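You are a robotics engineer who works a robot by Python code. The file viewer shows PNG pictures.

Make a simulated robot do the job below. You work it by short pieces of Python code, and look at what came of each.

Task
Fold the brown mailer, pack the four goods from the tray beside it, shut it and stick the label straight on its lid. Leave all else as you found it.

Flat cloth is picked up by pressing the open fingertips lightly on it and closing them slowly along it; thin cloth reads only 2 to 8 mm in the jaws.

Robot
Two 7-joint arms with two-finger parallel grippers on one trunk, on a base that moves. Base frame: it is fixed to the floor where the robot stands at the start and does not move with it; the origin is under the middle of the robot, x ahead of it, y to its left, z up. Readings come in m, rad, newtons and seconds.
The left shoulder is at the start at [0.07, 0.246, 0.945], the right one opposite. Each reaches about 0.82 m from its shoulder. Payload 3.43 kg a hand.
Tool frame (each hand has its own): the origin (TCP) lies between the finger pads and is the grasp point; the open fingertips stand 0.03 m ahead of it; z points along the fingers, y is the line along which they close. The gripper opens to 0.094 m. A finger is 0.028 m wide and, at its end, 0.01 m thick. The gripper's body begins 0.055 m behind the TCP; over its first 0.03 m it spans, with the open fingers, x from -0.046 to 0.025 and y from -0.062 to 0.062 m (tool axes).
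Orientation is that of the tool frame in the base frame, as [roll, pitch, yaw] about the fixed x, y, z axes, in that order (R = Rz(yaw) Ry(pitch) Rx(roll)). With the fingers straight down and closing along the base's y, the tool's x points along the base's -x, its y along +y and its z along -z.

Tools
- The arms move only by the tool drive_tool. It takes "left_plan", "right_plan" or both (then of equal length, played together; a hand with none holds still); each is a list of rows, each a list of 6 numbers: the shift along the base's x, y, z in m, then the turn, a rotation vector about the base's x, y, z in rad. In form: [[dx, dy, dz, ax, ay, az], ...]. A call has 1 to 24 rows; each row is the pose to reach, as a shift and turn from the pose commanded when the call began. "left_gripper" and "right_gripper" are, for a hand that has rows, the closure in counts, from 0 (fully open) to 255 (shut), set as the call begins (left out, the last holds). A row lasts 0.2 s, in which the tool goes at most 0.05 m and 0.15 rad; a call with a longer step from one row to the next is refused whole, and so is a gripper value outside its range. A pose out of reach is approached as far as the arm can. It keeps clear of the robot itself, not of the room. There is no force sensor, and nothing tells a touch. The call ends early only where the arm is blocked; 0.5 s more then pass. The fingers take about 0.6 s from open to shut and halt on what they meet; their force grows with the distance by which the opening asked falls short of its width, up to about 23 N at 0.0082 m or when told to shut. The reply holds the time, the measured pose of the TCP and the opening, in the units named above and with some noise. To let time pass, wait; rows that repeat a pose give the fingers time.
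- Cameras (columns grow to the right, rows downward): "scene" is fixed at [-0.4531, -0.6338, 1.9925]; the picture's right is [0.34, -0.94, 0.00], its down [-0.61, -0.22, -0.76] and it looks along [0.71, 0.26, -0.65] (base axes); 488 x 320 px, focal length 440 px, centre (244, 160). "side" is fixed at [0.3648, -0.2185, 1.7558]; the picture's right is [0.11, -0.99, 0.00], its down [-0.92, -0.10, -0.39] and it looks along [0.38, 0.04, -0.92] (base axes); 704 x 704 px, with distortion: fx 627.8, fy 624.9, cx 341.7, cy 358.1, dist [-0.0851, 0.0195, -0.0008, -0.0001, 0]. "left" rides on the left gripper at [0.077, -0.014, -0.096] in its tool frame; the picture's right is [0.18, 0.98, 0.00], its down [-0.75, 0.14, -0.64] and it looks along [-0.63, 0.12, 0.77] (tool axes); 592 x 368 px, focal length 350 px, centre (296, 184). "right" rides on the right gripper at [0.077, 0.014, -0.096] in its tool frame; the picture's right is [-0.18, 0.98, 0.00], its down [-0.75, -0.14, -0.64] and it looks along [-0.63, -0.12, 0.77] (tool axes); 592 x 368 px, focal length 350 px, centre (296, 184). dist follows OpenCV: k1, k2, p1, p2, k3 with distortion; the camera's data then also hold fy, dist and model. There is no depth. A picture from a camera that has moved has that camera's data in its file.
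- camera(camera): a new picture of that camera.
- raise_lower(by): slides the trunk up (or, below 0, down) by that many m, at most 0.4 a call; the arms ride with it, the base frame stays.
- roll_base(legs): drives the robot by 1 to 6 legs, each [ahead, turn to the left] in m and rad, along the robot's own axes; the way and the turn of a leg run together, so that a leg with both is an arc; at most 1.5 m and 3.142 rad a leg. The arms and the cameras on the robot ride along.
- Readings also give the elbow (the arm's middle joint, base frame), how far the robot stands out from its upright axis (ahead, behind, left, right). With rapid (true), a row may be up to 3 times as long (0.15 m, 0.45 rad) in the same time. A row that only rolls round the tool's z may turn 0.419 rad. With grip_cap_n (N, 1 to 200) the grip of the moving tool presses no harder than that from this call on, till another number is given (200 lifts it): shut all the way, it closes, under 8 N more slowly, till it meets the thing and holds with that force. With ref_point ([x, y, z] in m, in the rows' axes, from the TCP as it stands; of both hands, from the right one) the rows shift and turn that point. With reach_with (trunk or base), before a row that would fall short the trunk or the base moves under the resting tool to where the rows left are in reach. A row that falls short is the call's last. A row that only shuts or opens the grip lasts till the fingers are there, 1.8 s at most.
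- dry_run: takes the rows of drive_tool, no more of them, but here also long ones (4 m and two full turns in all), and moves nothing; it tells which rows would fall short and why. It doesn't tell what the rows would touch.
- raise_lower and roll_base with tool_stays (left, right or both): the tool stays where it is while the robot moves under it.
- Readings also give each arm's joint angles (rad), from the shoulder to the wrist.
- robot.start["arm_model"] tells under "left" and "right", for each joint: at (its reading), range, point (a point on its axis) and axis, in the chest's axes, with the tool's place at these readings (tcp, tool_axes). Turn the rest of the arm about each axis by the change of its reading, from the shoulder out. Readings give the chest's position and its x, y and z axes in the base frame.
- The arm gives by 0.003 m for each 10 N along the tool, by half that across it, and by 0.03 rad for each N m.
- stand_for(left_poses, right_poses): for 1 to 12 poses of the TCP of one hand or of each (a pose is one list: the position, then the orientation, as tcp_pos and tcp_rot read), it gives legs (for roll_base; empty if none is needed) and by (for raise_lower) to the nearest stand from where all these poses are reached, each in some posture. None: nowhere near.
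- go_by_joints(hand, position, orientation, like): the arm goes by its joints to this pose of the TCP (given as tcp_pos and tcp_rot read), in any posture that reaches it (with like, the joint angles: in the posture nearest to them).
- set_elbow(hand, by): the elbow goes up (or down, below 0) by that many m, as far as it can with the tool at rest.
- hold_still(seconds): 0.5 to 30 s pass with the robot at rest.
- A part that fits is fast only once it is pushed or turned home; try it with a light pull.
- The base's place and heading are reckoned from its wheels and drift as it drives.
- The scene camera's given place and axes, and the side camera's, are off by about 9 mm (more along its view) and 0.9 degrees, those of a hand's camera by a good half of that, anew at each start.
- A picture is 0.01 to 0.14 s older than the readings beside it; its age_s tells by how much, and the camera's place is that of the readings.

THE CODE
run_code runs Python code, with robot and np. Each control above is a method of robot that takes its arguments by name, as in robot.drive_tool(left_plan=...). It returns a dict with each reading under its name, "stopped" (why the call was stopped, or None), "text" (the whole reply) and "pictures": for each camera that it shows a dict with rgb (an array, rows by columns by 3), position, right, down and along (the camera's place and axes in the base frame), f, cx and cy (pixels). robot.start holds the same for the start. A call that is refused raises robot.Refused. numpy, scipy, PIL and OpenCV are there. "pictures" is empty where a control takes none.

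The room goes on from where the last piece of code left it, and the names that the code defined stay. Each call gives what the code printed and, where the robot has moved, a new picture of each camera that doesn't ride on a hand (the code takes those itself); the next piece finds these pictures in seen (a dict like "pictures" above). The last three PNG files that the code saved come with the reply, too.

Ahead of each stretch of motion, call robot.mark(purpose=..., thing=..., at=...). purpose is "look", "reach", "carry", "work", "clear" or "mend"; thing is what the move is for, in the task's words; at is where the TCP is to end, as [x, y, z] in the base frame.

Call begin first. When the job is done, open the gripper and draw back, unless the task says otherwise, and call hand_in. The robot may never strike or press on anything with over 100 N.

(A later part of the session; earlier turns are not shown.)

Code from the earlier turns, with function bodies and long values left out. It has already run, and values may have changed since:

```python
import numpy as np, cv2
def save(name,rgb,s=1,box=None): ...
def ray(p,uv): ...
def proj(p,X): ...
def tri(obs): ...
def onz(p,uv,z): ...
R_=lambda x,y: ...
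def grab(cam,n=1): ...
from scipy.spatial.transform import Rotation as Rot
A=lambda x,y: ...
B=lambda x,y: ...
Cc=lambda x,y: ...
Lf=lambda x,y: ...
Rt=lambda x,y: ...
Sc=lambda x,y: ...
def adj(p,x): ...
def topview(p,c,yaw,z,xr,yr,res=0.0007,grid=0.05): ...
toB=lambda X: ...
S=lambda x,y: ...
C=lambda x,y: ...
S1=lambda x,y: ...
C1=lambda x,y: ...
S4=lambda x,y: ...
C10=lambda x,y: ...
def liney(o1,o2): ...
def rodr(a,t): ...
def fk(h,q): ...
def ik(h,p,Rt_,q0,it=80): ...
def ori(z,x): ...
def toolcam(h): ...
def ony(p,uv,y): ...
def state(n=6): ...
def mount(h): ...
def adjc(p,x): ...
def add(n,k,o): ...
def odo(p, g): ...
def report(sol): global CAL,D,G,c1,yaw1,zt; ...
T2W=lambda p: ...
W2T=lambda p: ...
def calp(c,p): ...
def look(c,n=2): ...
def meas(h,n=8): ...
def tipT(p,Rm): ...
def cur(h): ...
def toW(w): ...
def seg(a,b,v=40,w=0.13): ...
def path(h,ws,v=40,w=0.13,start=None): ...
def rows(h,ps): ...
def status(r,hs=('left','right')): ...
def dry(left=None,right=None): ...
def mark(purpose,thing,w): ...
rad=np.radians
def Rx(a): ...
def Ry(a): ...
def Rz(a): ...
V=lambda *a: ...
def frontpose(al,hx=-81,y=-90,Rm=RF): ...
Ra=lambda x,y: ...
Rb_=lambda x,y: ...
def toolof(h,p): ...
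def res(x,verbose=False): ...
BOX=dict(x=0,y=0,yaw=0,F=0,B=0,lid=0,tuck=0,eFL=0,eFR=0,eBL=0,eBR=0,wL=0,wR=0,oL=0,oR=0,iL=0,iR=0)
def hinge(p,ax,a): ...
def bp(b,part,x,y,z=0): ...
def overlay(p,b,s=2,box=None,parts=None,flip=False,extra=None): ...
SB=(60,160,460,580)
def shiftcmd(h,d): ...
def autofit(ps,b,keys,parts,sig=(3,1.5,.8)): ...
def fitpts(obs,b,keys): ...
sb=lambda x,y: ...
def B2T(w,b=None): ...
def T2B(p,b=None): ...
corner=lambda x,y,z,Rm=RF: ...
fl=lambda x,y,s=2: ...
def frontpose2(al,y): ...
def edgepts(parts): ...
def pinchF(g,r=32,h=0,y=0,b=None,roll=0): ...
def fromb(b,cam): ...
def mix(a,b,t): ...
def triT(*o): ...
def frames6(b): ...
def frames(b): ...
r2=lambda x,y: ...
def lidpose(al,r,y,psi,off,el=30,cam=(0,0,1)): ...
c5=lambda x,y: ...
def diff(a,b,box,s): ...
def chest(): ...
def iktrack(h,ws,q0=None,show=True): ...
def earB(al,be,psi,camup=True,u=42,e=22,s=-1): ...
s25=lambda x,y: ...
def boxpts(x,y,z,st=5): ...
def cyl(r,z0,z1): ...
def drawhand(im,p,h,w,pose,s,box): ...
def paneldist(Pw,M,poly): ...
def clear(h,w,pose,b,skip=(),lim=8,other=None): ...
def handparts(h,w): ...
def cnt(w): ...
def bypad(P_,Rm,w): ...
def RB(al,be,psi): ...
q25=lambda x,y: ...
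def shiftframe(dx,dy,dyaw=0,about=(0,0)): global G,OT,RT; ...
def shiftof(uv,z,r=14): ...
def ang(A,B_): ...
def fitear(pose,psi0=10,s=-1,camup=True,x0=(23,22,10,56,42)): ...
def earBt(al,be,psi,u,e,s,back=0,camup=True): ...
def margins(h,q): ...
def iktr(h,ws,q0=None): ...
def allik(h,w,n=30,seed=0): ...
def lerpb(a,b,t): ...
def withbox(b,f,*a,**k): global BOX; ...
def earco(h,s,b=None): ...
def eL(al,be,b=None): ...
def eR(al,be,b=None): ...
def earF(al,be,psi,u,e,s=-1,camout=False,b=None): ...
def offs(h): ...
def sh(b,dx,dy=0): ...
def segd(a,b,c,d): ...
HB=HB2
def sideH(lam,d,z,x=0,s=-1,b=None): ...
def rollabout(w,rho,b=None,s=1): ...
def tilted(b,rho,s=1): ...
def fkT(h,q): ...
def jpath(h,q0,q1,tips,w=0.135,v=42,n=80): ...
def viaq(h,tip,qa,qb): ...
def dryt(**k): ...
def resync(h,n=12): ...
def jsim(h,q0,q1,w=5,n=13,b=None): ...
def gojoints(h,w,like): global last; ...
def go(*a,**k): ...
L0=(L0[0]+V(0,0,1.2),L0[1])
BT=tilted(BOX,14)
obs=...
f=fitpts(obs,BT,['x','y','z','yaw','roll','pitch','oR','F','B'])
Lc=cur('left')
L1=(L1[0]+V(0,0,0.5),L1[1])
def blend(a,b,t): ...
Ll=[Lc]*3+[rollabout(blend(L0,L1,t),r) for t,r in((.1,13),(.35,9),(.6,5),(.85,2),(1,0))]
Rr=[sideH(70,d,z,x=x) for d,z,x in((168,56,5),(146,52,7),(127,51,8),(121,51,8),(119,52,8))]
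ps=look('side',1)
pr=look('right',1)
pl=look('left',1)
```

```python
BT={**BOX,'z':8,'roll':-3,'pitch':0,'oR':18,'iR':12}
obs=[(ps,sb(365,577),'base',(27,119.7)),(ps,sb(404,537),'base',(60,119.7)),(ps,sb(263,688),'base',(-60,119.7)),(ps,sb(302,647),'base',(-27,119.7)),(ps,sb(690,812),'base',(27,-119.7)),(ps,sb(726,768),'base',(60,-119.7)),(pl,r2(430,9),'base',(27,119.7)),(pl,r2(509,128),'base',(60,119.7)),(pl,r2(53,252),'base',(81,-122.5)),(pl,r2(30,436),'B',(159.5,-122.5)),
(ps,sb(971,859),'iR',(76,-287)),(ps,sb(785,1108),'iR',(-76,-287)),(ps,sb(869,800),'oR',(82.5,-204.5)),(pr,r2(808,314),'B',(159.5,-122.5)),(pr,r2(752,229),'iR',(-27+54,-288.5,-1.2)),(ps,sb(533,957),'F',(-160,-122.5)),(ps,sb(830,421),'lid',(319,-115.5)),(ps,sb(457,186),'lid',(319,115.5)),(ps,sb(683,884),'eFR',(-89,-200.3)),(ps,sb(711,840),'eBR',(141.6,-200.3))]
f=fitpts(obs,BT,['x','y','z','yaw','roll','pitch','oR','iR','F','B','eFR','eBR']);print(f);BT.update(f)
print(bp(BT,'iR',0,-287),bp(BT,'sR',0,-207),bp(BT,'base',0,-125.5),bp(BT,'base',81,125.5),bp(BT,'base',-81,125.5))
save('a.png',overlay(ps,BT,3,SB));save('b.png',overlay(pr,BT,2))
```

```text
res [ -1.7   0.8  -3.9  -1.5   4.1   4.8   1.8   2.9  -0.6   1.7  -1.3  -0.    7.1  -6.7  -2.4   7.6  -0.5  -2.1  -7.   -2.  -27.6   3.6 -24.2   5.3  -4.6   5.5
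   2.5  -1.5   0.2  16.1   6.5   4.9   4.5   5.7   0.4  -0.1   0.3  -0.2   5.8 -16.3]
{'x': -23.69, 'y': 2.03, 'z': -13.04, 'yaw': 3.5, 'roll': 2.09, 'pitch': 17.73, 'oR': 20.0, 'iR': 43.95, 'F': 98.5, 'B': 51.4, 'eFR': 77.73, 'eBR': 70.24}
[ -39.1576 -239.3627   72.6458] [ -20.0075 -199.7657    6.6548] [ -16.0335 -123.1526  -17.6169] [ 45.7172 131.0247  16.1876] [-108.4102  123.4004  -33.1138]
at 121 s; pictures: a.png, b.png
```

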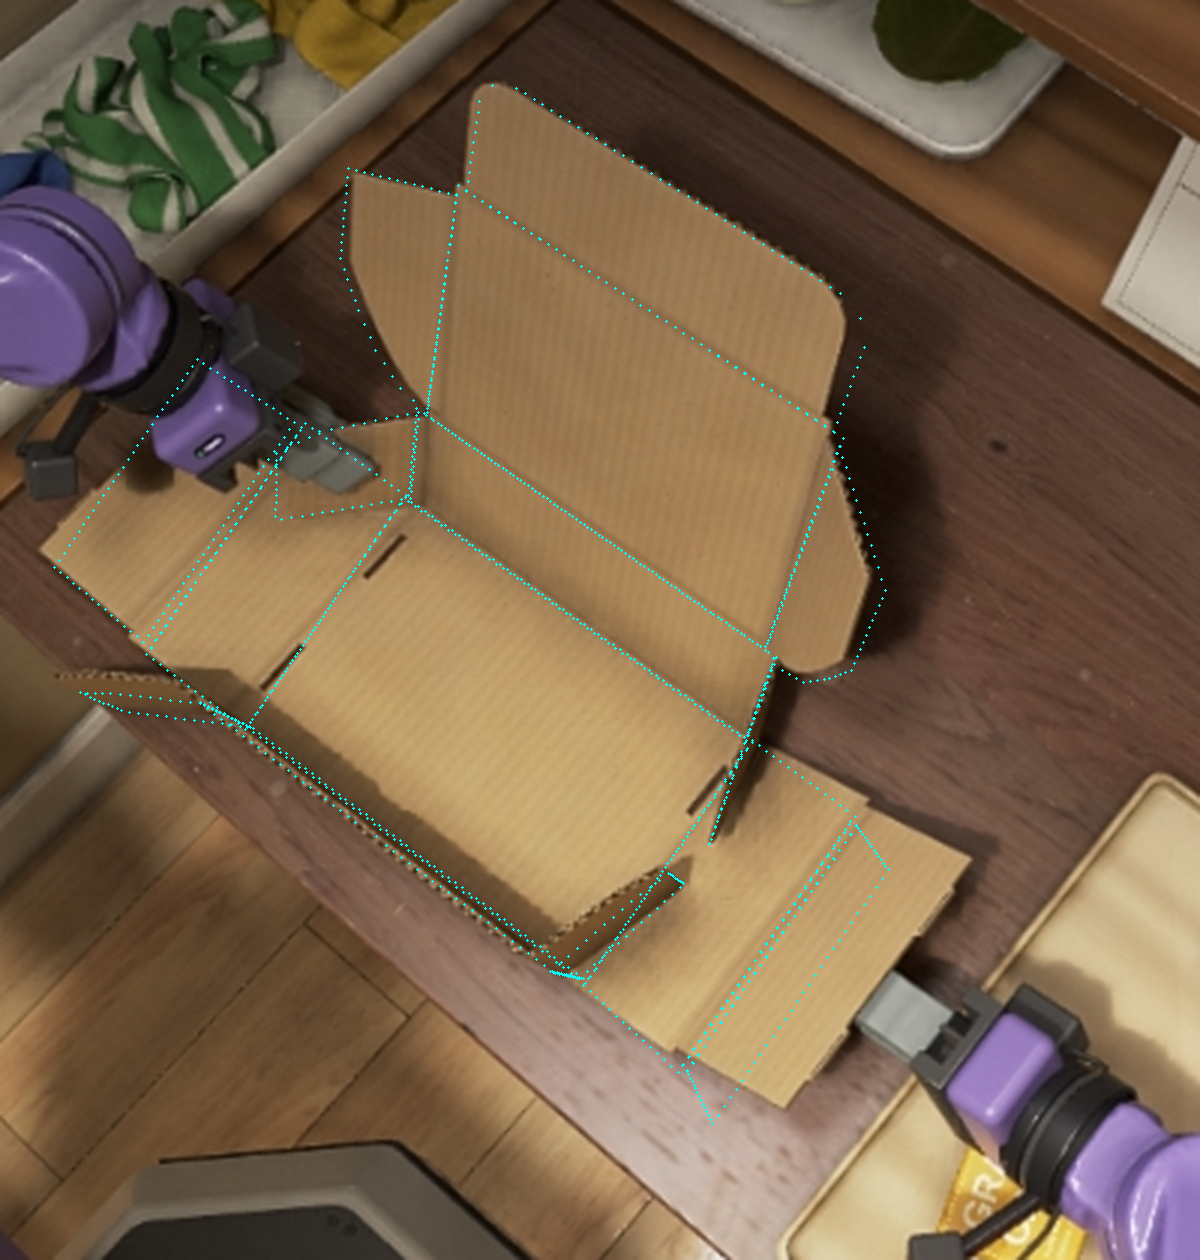

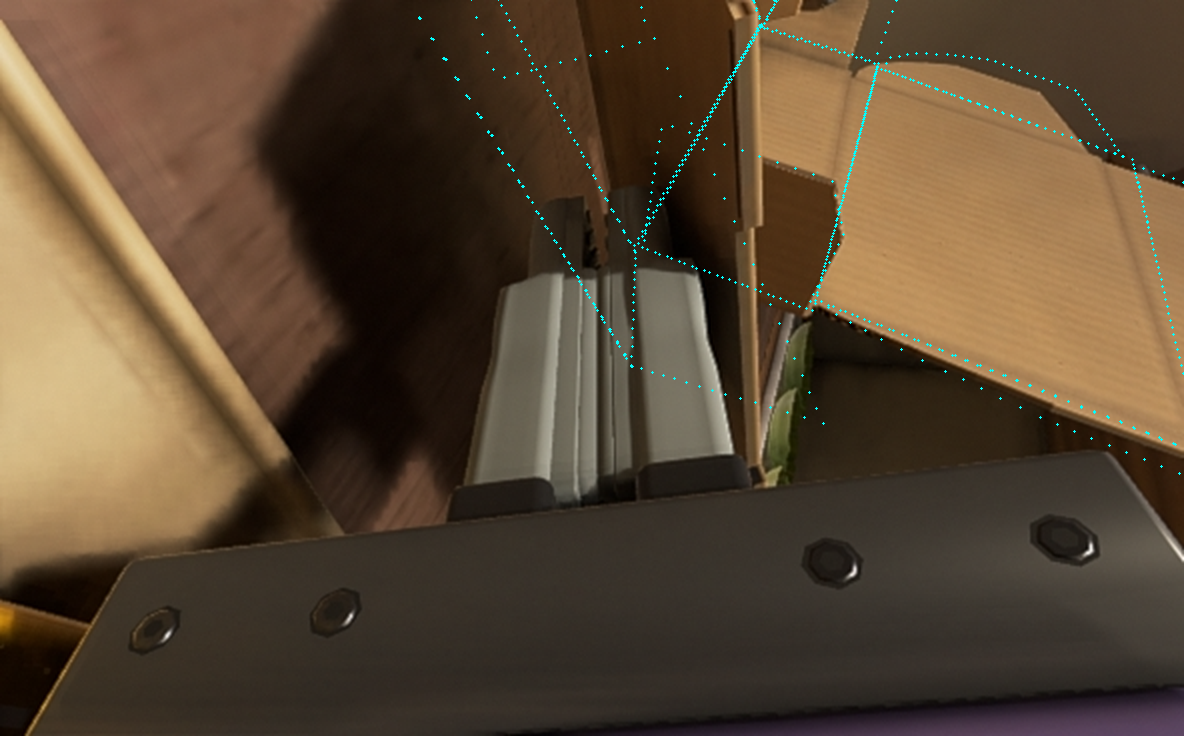

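```python
BT={**BOX,'z':8,'roll':-3,'pitch':0,'oR':18,'iR':12}
obs[14]=(pr,r2(752,229),'iR',(-27,-288.5,-1.2));obs[-1]=(ps,sb(711,840),'eBR',(88.5,-200.3))
f=fitpts(obs[:-1],BT,['x','y','z','yaw','roll','pitch','oR','iR','F','B','eFR']);print(f);BT.update(f)
print(bp(BT,'iR',0,-287),bp(BT,'sR',0,-207),bp(BT,'base',0,-125.5),bp(BT,'base',81,125.5),bp(BT,'base',-81,125.5))
save('a.png',overlay(ps,BT,3,SB));save('b.png',overlay(pr,BT,2))
```

```text
res [-0.1  0.9 -0.6  0.3 -0.2  1.7 -0.1  0.8  0.   0.3  0.4 -0.6  1.1  0.3 -0.  -0.2 -0.  -0.6 -2.  -1.2 -1.  -1.5 -0.5 -0.7 -0.5 -0.3  1.7  0.4 -0.2  0.5 -0.6
 -0.4  1.5 -0.1  0.9 -0.2  0.2 -0.2]
{'x': -24.49, 'y': -1.4, 'z': 4.29, 'yaw': 3.1, 'roll': -1.37, 'pitch': -0.16, 'oR': 21.37, 'iR': 15.03, 'F': 82.33, 'B': 68.19, 'eFR': 72.06}
[ -10.0383 -264.2743   87.4554] [ -13.5961 -201.0098   38.9244] [ -17.705  -126.6805    7.2905] [ 49.6065 128.2555   1.0633] [-112.1564  119.5056    1.5156]
at 121 s; pictures: a.png, b.png
```

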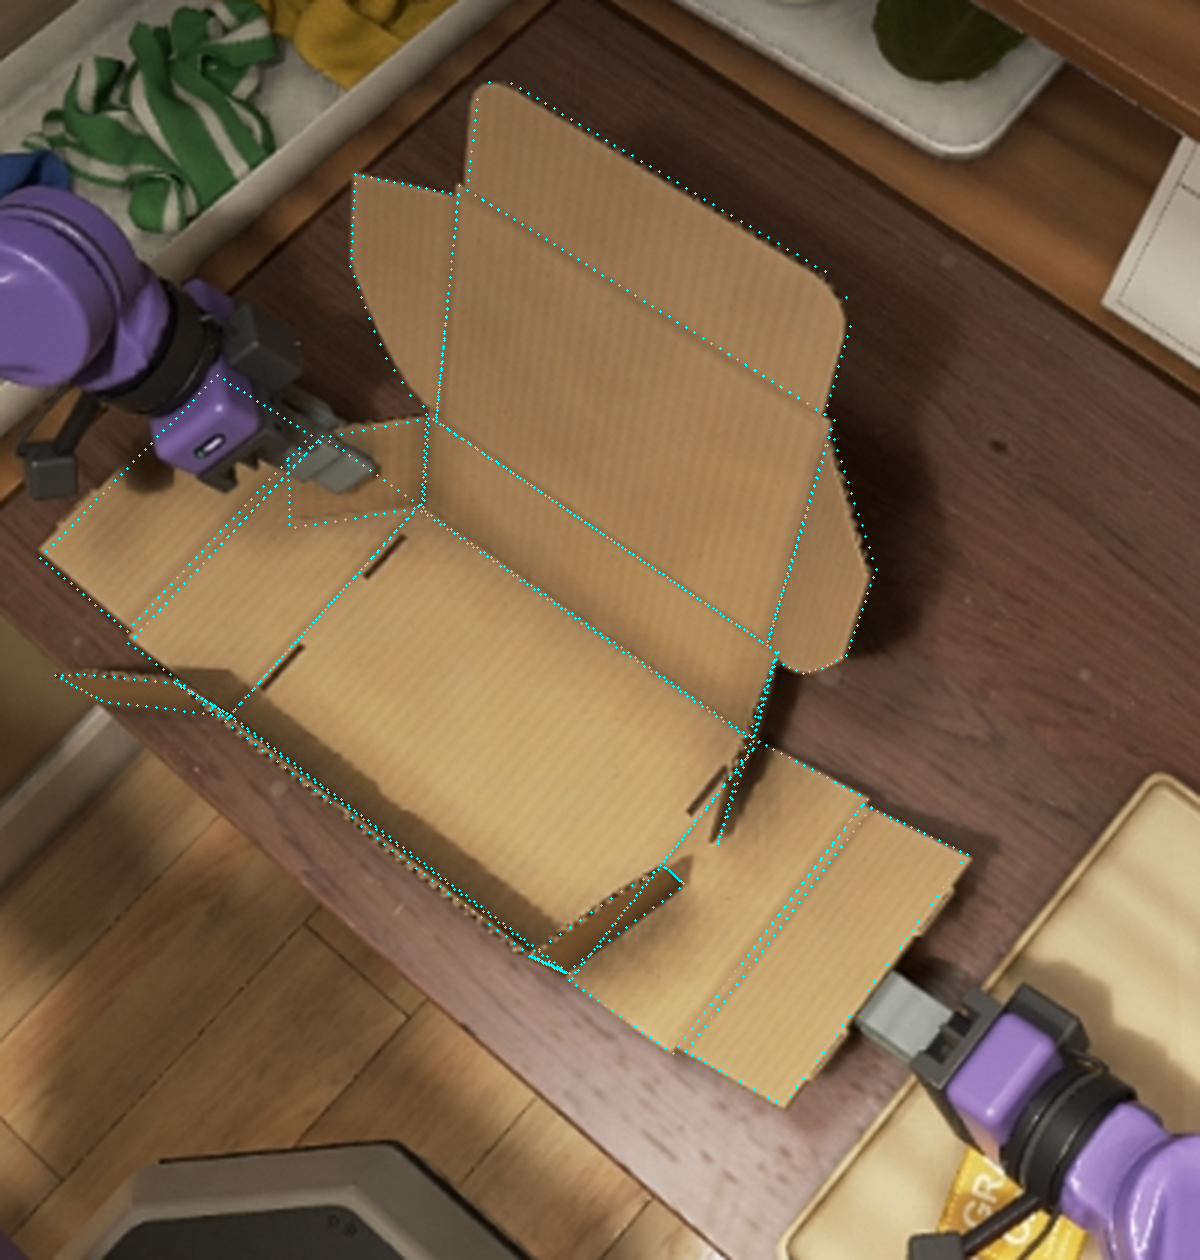

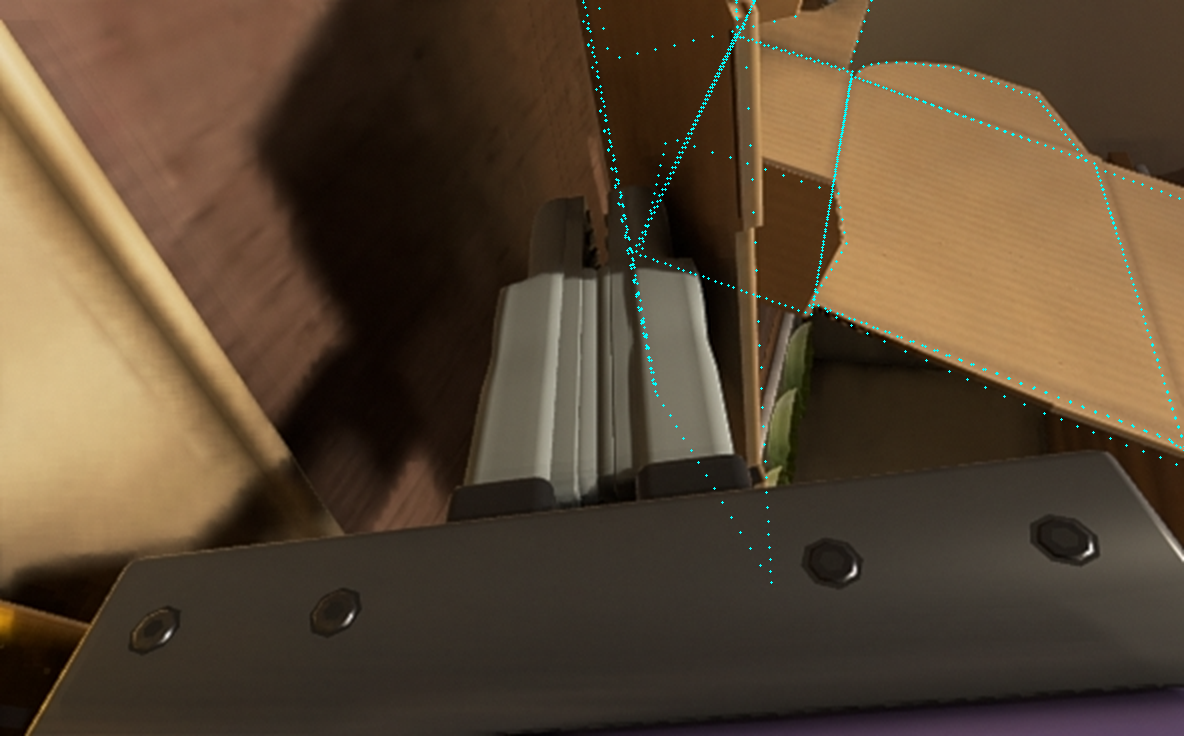

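```python
BOX.update(x=-24.5,y=-1.0,yaw=3.1,F=82.3,B=68.5,eFR=72,eBR=69)
print(T2B(cur('right')[0]))
def sidep(lam,d,z,x=3): return sideH(lam,d,z,x=x)
Rr=[sidep(71,104,52),sidep(72,93,55),sidep(74.5,79,63),sidep(77,65,69),sidep(80,51,72),sidep(82,39,73)]
for w in Rr: print(w[0].round(0),clear('right',54,w,{**BOX,'oR':70,'iR':60},skip=('oR','iR','sR'),lim=12))
Lc=cur('left')
go(left=[Lc],right=Rr,rg=cnt(54))
BOX.update(oR=54,iR=55)
ps=look('side',1); pr=look('right',1); pl=look('left',1)
save('a.png',overlay(ps,BOX,3,SB)); save('b.png',overlay(pr,BOX,2)); save('c.png',overlay(pl,BOX,2))
```

```text
[  -4.4716 -239.4927   52.    ]
[  -9. -230.   52.] ['f-/tray 8']
[ -10. -219.   55.] []
[ -10. -205.   63.] []
[ -11. -191.   69.] []
[ -12. -177.   72.] []
[ -13. -165.   73.] []
left tip [ 32.  151.7  47.3] off [-1.8  1.5  1.3] rot off [-0.4  0.   0.3] w 0.0072 q [2.538, 0.932, 0.578, 1.913, -0.737, -0.956, 0.325] elbow [-317.  401.  318.]
right tip [ -13.3 -164.3   72.8] off [-0.7  0.8 -0.2] rot off [0.1 0.2 0.1] w 0.0545 q [2.07, 0.937, 0.709, 1.752, 0.7, -1.164, -0.161] elbow [-260. -536.  253.]
t 122.9
at 123 s; pictures: scene, side, a.png, b.png, c.png
```

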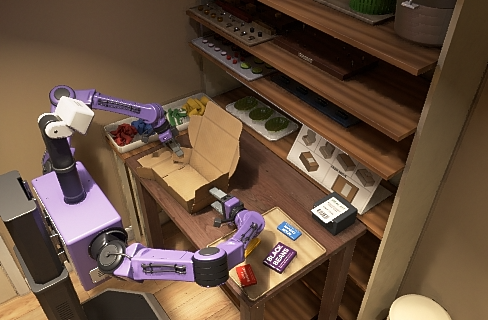

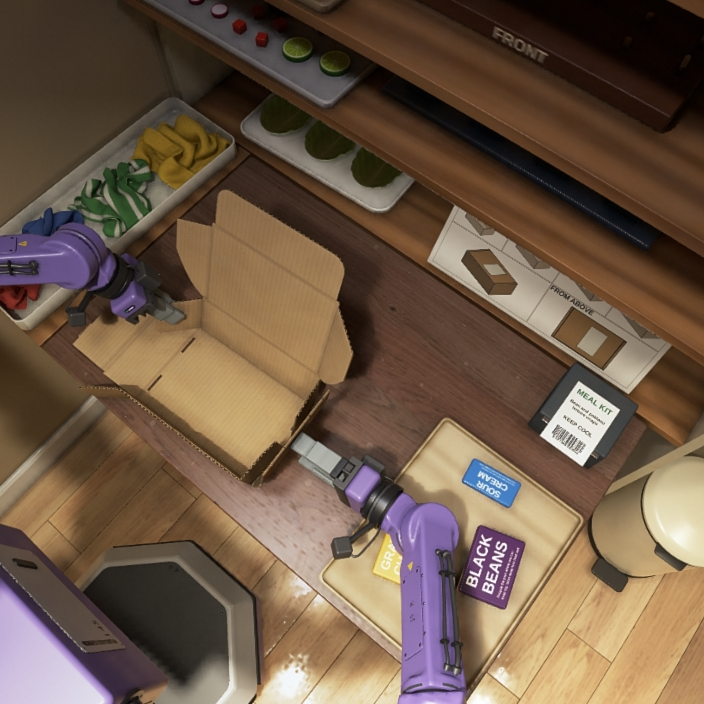

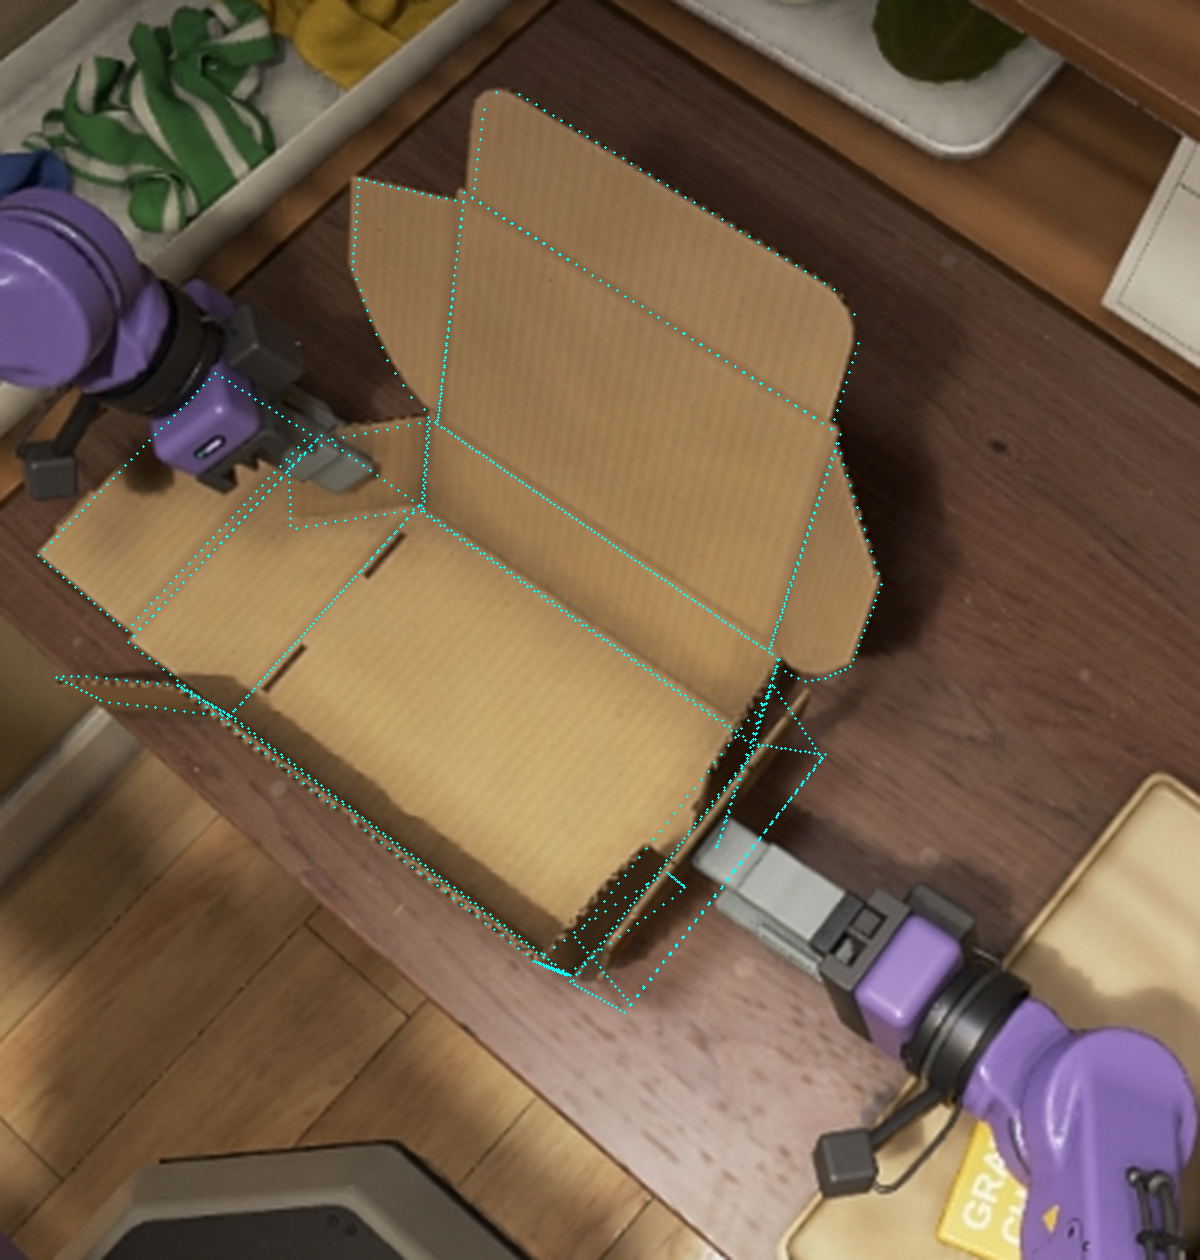

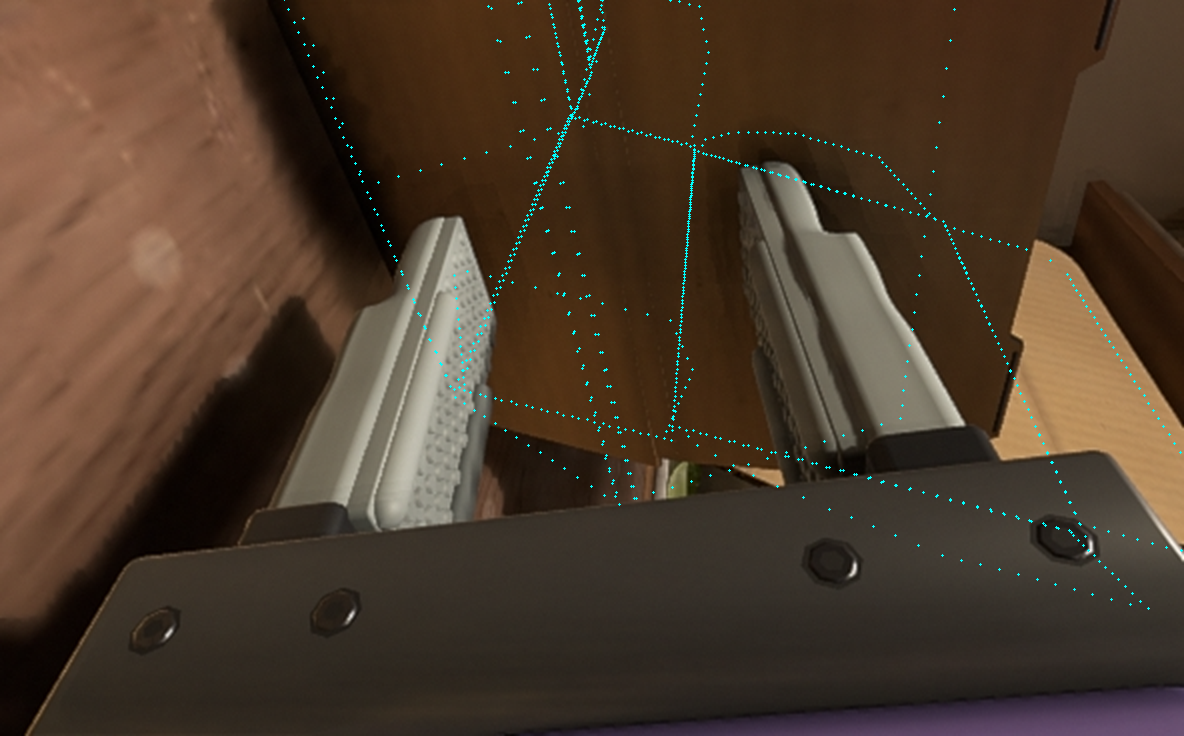

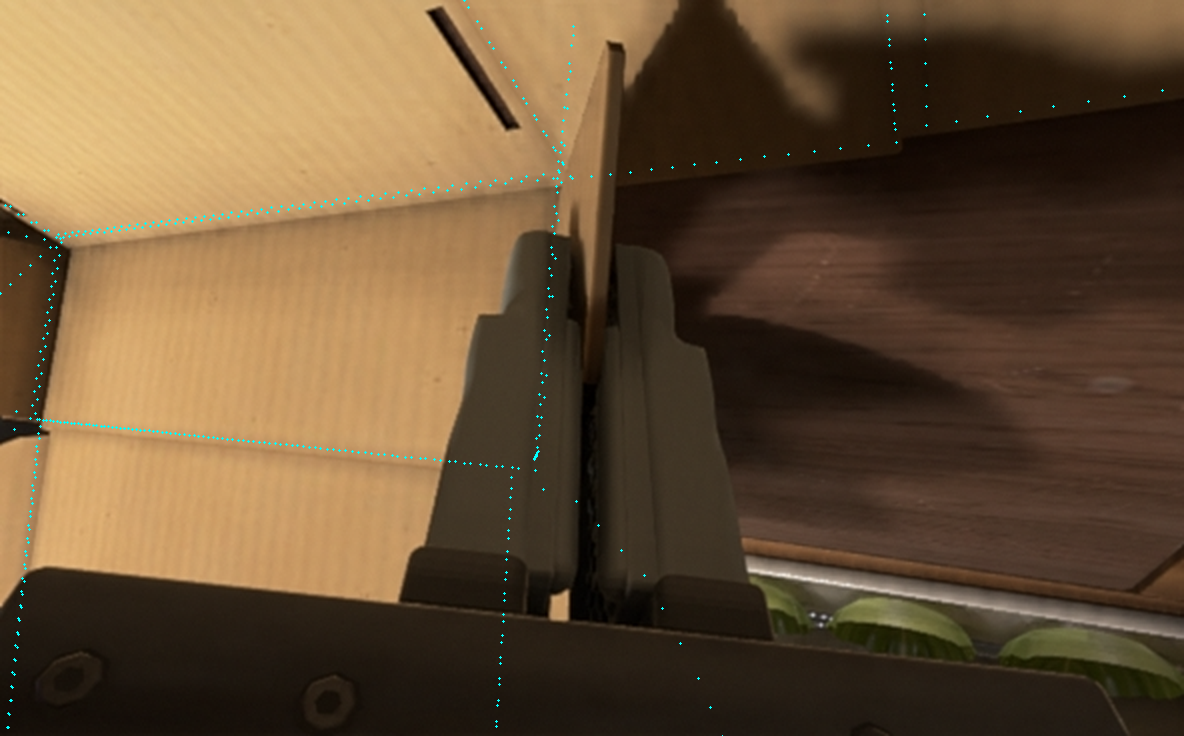

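```python
BT={**BOX,'z':1,'roll':-0.5,'pitch':0,'oR':68,'iR':20,'eFR':85}
obs=[(ps,sb(366,577),'base',(27,119.7)),(ps,sb(404,537),'base',(60,119.7)),(ps,sb(264,690),'base',(-60,119.7)),(ps,sb(303,648),'base',(-27,119.7)),(pl,r2(434,9),'base',(27,119.7)),(pl,r2(513,128),'base',(60,119.7)),(pl,r2(70,250),'base',(81,-122.5)),(pl,r2(48,432),'B',(159.5,-122.5)),
(ps,sb(809,690),'iR',(76,-287)),(ps,sb(606,957),'iR',(-76,-287)),(pr,r2(1077,75),'iR',(-27,-287,-2.4)),(pr,r2(1012,335),'iR',(27,-287,-2.4)),(pr,r2(655,465),'oR',(82.5,-204.5,-2.4)),(ps,sb(536,957),'F',(-160,-122.5)),(ps,sb(838,428),'lid',(319,-115.5)),(ps,sb(461,191),'lid',(319,115.5)),(ps,sb(649,848),'eFR',(-142,-200.3))]
f=fitpts(obs,BT,['x','y','z','yaw','roll','oR','iR','F','B','eFR']);print(f);BT.update(f)
def dz(p,b=None,s=-1): q=T2B(p,b);return V(q[0],s*q[1]-125.5,q[2]).round(1)
print('fold',dz(bp(BT,'sR',0,-207.5),BT),'tip',dz(bp(BT,'iR',0,-287),BT),'hinge',dz(bp(BT,'base',0,-125.5),BT),'hand',dz(cur('right')[0],BT))
save('a.png',overlay(ps,BT,3,SB));save('b.png',overlay(pr,BT,2,parts=['oR','sR','iR']))
```

```text
res [-1.2  0.  -1.5 -0.7 -0.6  0.7 -0.8 -0.   1.  -0.5  1.1 -0.1  0.  -2.4 -3.3 -3.1 -0.3 -0.3  1.6 -3.3  0.6  0.1 -0.5  0.3  2.3  1.6  1.2  1.2  1.9 -0.9  0.5
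 -1.3  0.3 -0.3]
{'x': -22.52, 'y': -0.53, 'z': 2.13, 'yaw': 4.0, 'roll': 0.41, 'oR': 68.84, 'iR': 13.8, 'F': 80.3, 'B': 68.33, 'eFR': 83.33}
fold [ 0.  28.6 76.7] tip [  0.   39.7 155.3] hinge [ 0.  -0.   1.2] hand [-1.6 39.4 73. ]
at 123 s; pictures: a.png, b.png
```

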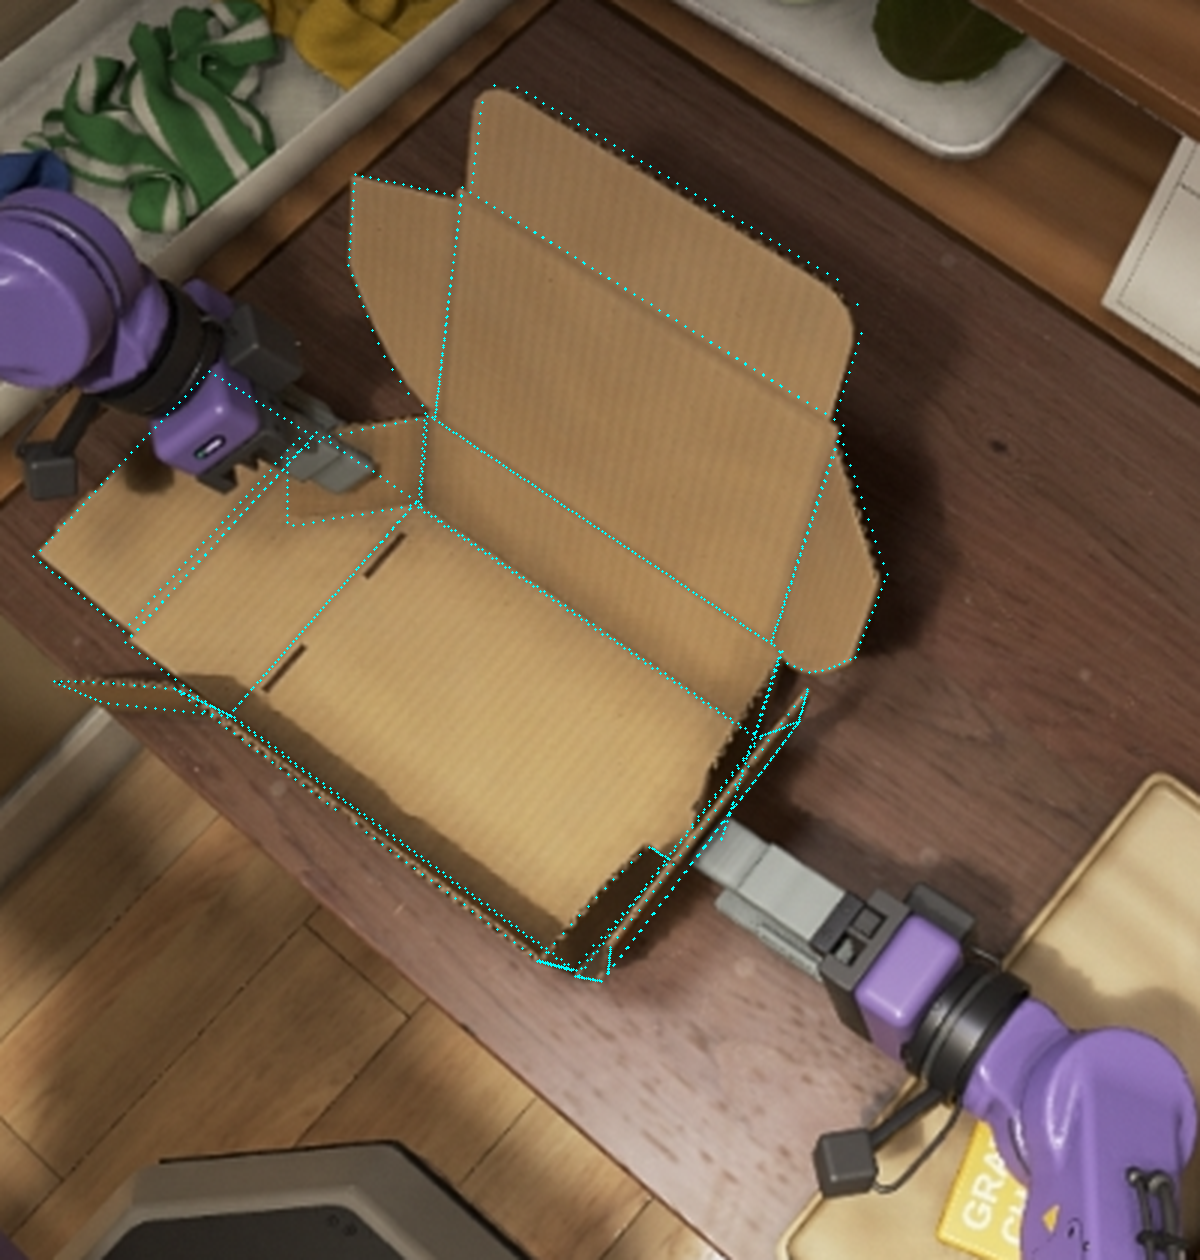

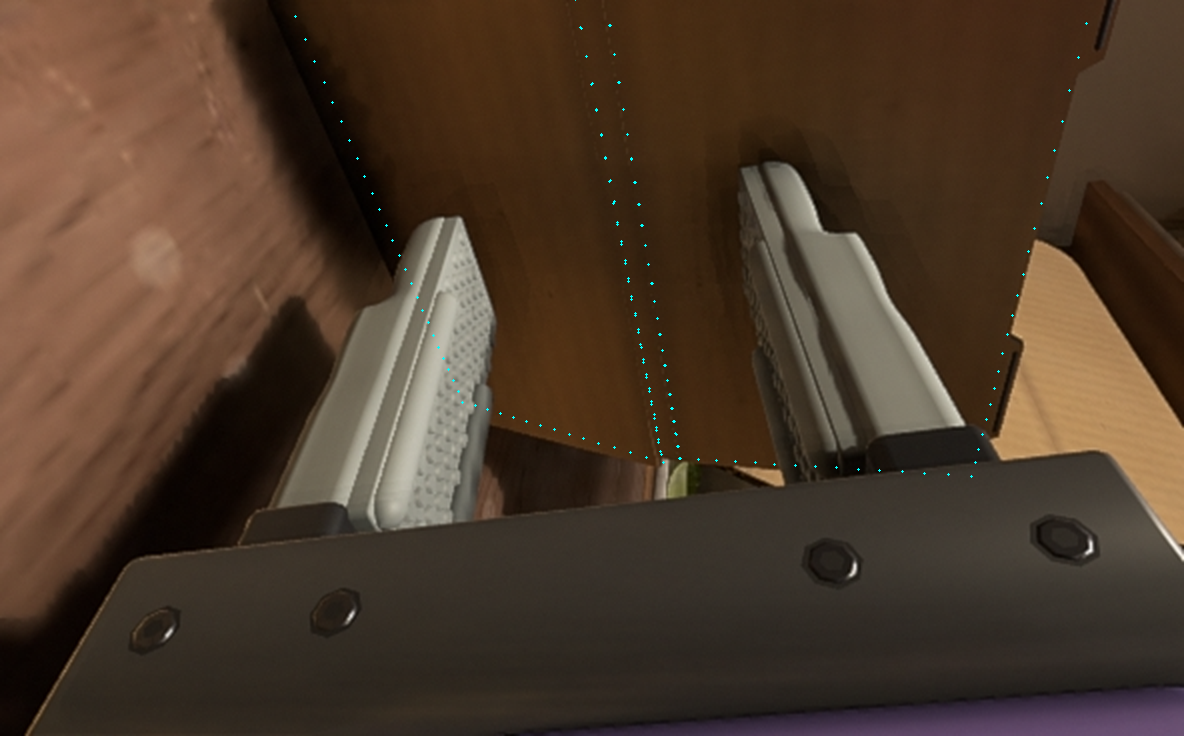

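```python
BOX.update({k:BT[k] for k in('x','y','yaw','F','B','eFR','oR','iR')});BOX['eBR']=82
def byA(lam,dA,zA,w,x=0,s=-1,b=None):
    "outer fingertip's pad edge at (dA,zA)"
    return sideH(lam,dA-(w/2+1.5)*np.cos(rad(lam)),zA+(w/2+1.5)*np.sin(rad(lam)),x=x,s=s,b=b)
def rotB(w,a,b=None):
    b=b or BOX;c=B2T((V(81,0,-1.2),np.eye(3)),b)[0];M=Rz(b['yaw'])@Ry(-a)@Rz(-b['yaw']);return (c+M@(w[0]-c),M@w[1])
Lc=cur('left')
for a in(10,22,26): print(a,clear('left',7,rotB(Lc,a),{**BOX,'B':68.3+a},skip=('eBL',),lim=25))
E,Q,EL,WR=iktr('left',[rotB(Lc,a) for a in(6,12,18,22,26)]);print(E.max(),Q[-1].round(2))
C=[sideH(81,27,77,x=-1),sideH(79,15,80),sideH(77,3,81.5),byA(74,1.8,54,54)]
go(left=[Lc,rotB(Lc,2),rotB(Lc,5),rotB(Lc,8)],right=C)
BOX.update(oR=90,iR=25,B=76,eFR=90,eBR=90)
ps=look('side',1); pr=look('right',1); pl=look('left',1)
save('a.png',overlay(ps,BOX,3,SB)); save('b.png',overlay(pr,BOX,2,parts=['oR','sR','iR','wR'])); save('c.png',ps['rgb'],8,(220,370,360,510))
```

```text
10 []
22 []
26 ['f-/oL 23']
0.00012976127468795028 [ 2.79  1.1   0.26  2.32 -1.84 -0.56  0.86]
left tip [ 26.5 152.5  44.8] off [-1.   2.7  1.2] rot off [-0.4  0.2  0.5] w 0.0072 q [2.615, 1.007, 0.506, 2.053, -0.998, -0.813, 0.408] elbow [-334.  414.  315.]
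right tip [ -15.5 -119.4   81.6] off [-1.3  0.3  0.2] rot off [0.  0.2 0.1] w 0.0541 q [2.162, 0.806, 0.698, 1.789, 0.635, -1.012, -0.11] elbow [-246. -512.  284.]
t 124.4
at 125 s; pictures: scene, side, a.png, b.png, c.png
```

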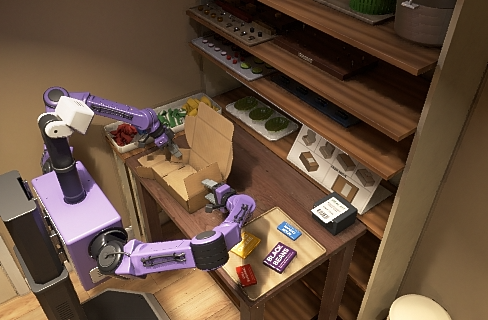

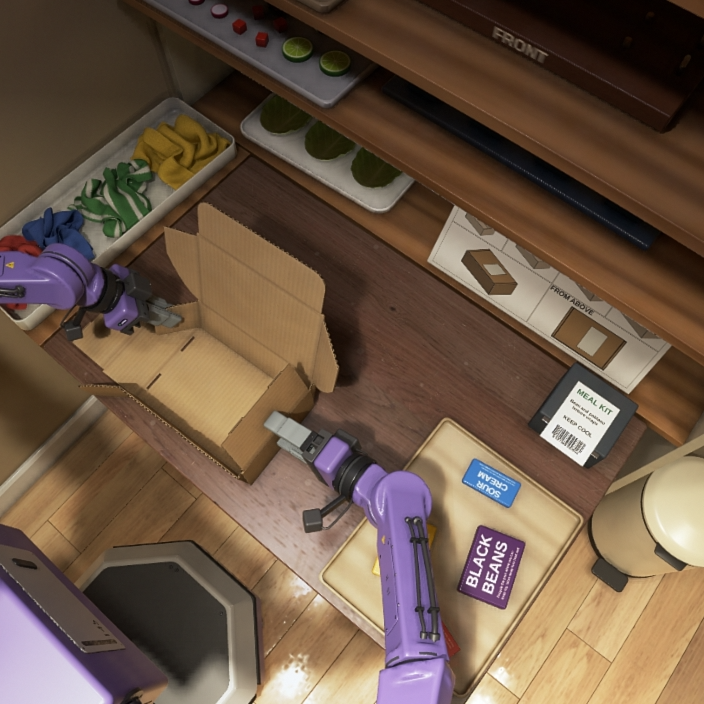

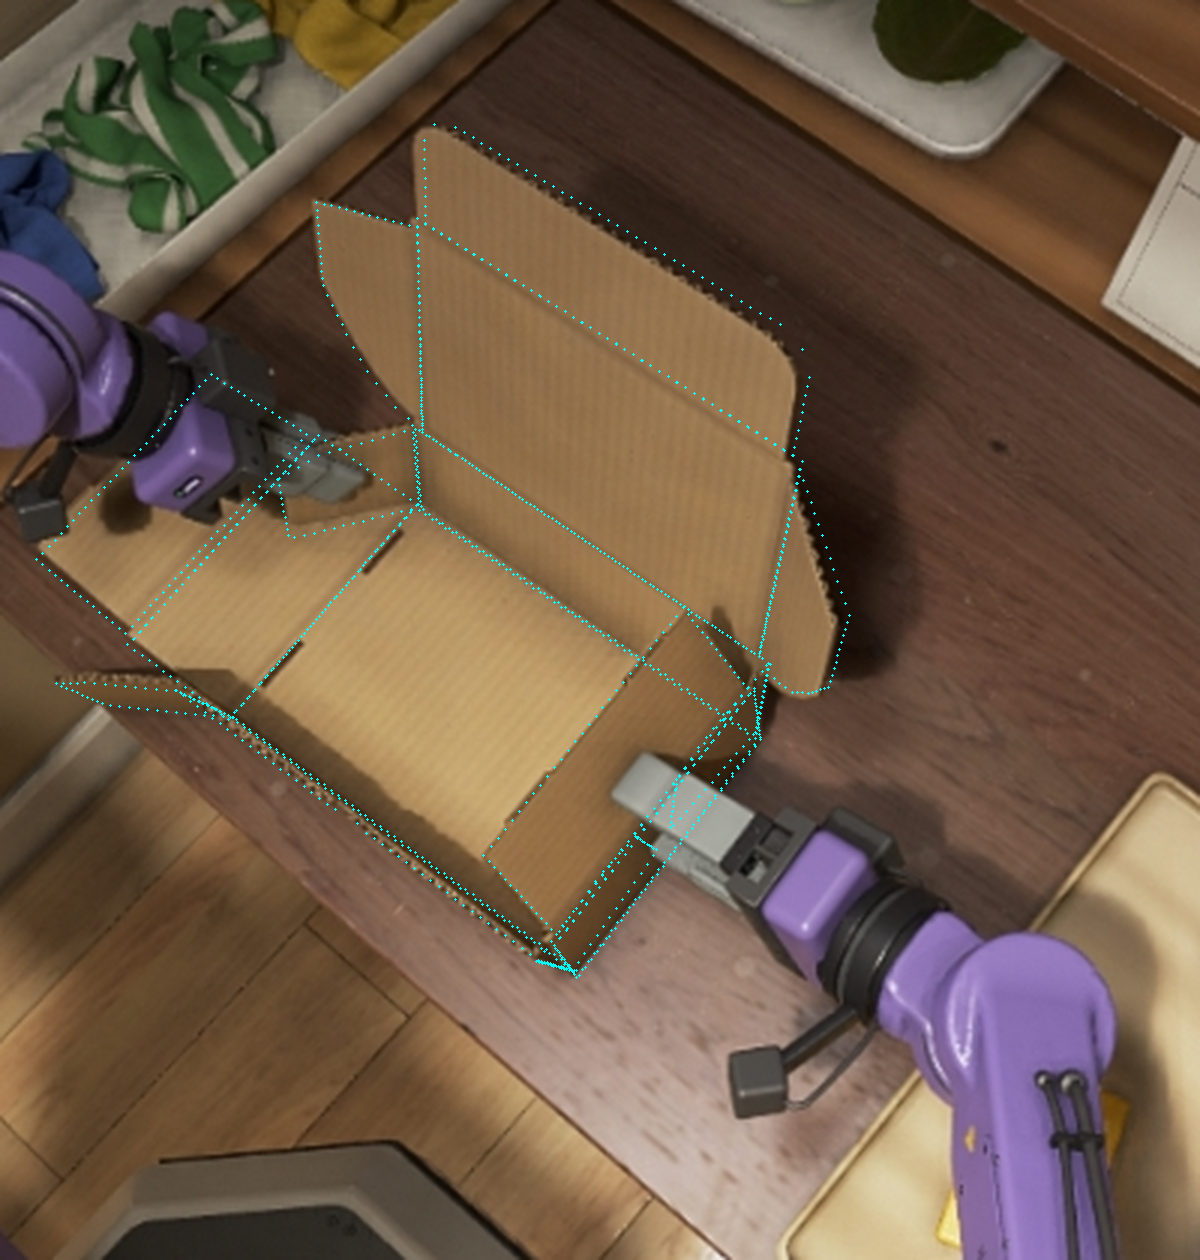

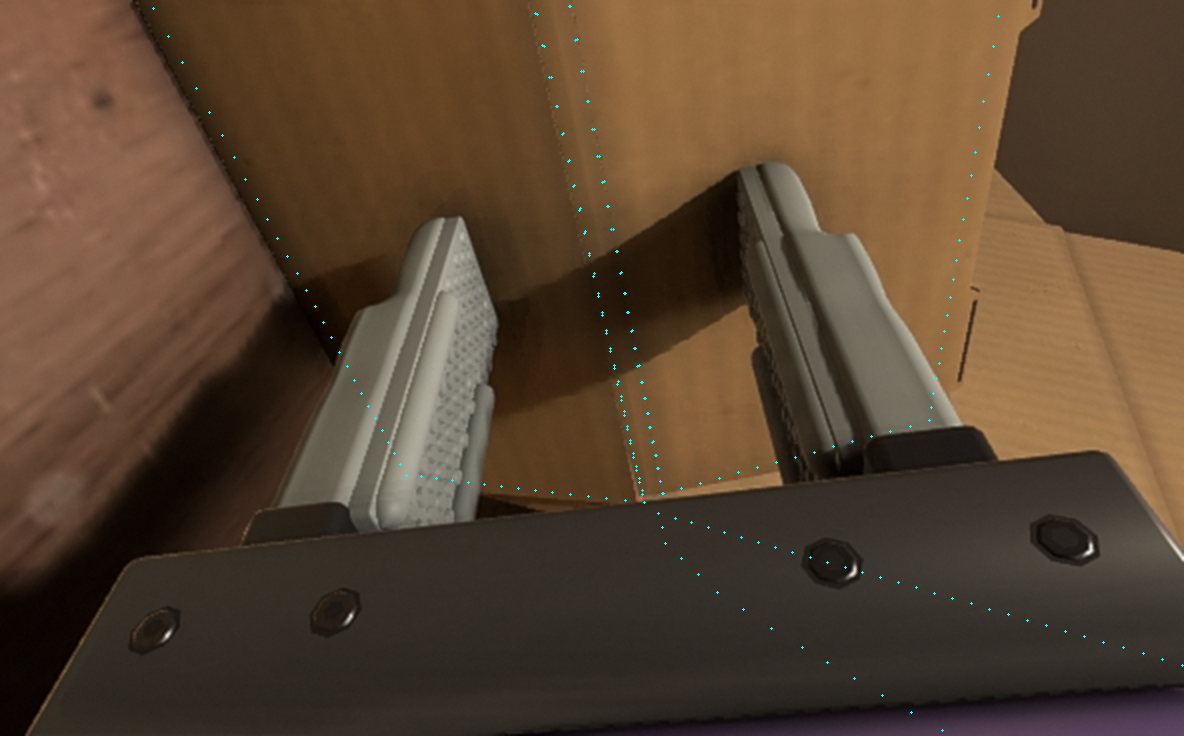

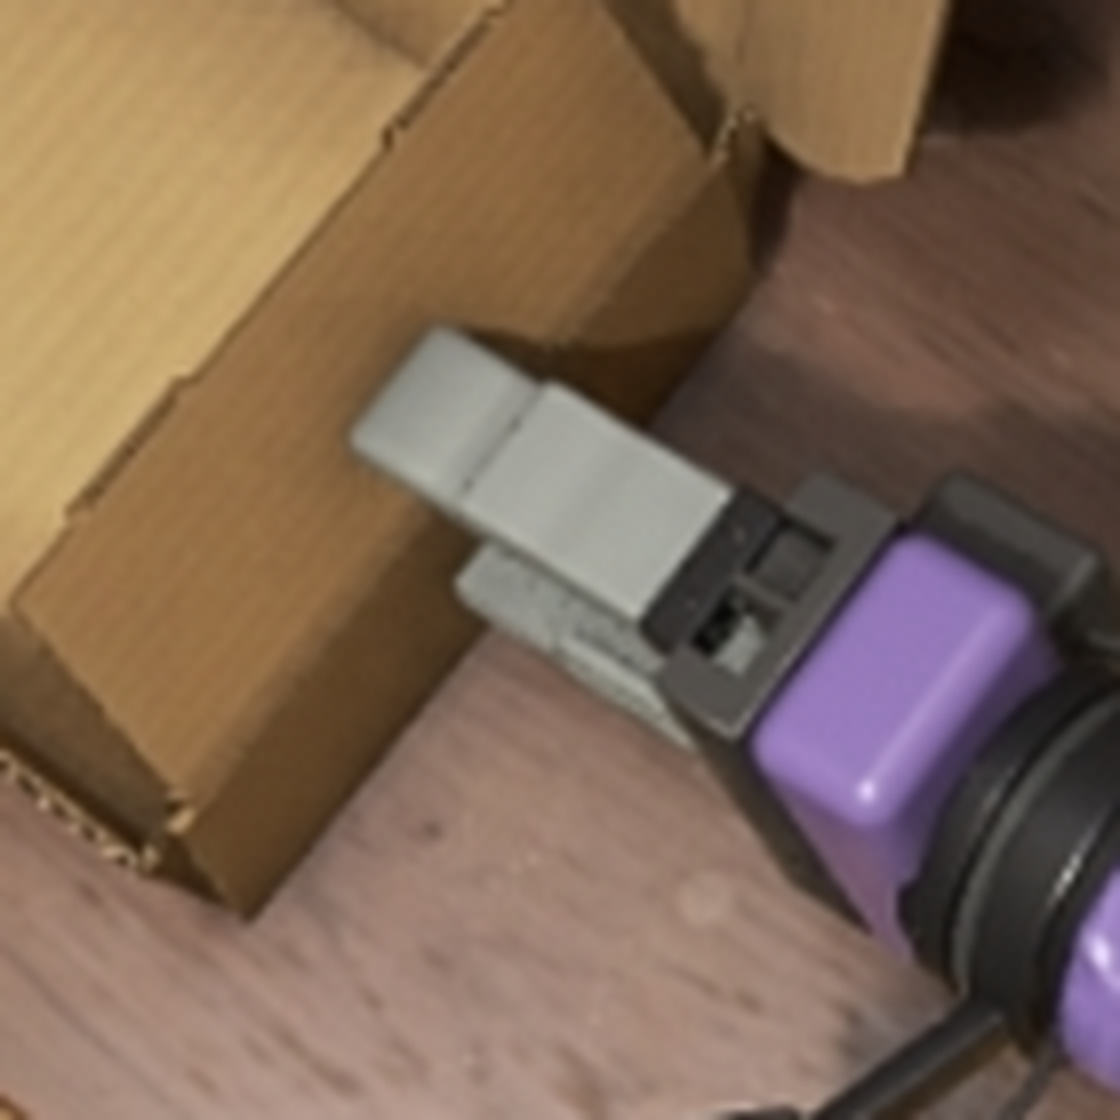

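```python
BOX.update(y=0.8,yaw=3.4,x=-23.3)
Lc=cur('left')
D=[byA(l,1.8,54,54) for l in(67,60,53,46)]
go(left=[rotB(Lc,a) for a in(3,7,11,13.5)],right=D)
BOX.update(iR=68,B=90)
ps=look('side',1); pr=look('right',1); pl=look('left',1)
save('a.png',overlay(ps,BOX,3,SB)); save('b.png',overlay(pr,BOX,2,parts=['oR','sR','iR','wR','B'])); save('c.png',ps['rgb'],8,(220,370,360,510))
```

```text
left tip [ 16.6 151.   38.4] off [-0.9  1.8  1. ] rot off [-0.8  0.8  0.7] w 0.0072 q [2.702, 1.15, 0.4, 2.253, -1.557, -0.679, 0.696] elbow [-358.  437.  288.]
right tip [ -16.6 -107.8   75.2] off [ 0.4 -1.3  0.7] rot off [0.3 0.2 0.2] w 0.0543 q [2.491, 0.482, 0.52, 1.806, 0.433, -0.923, 0.223] elbow [-254. -436.  376.]
t 125.9
at 126 s; pictures: scene, side, a.png, b.png, c.png
```

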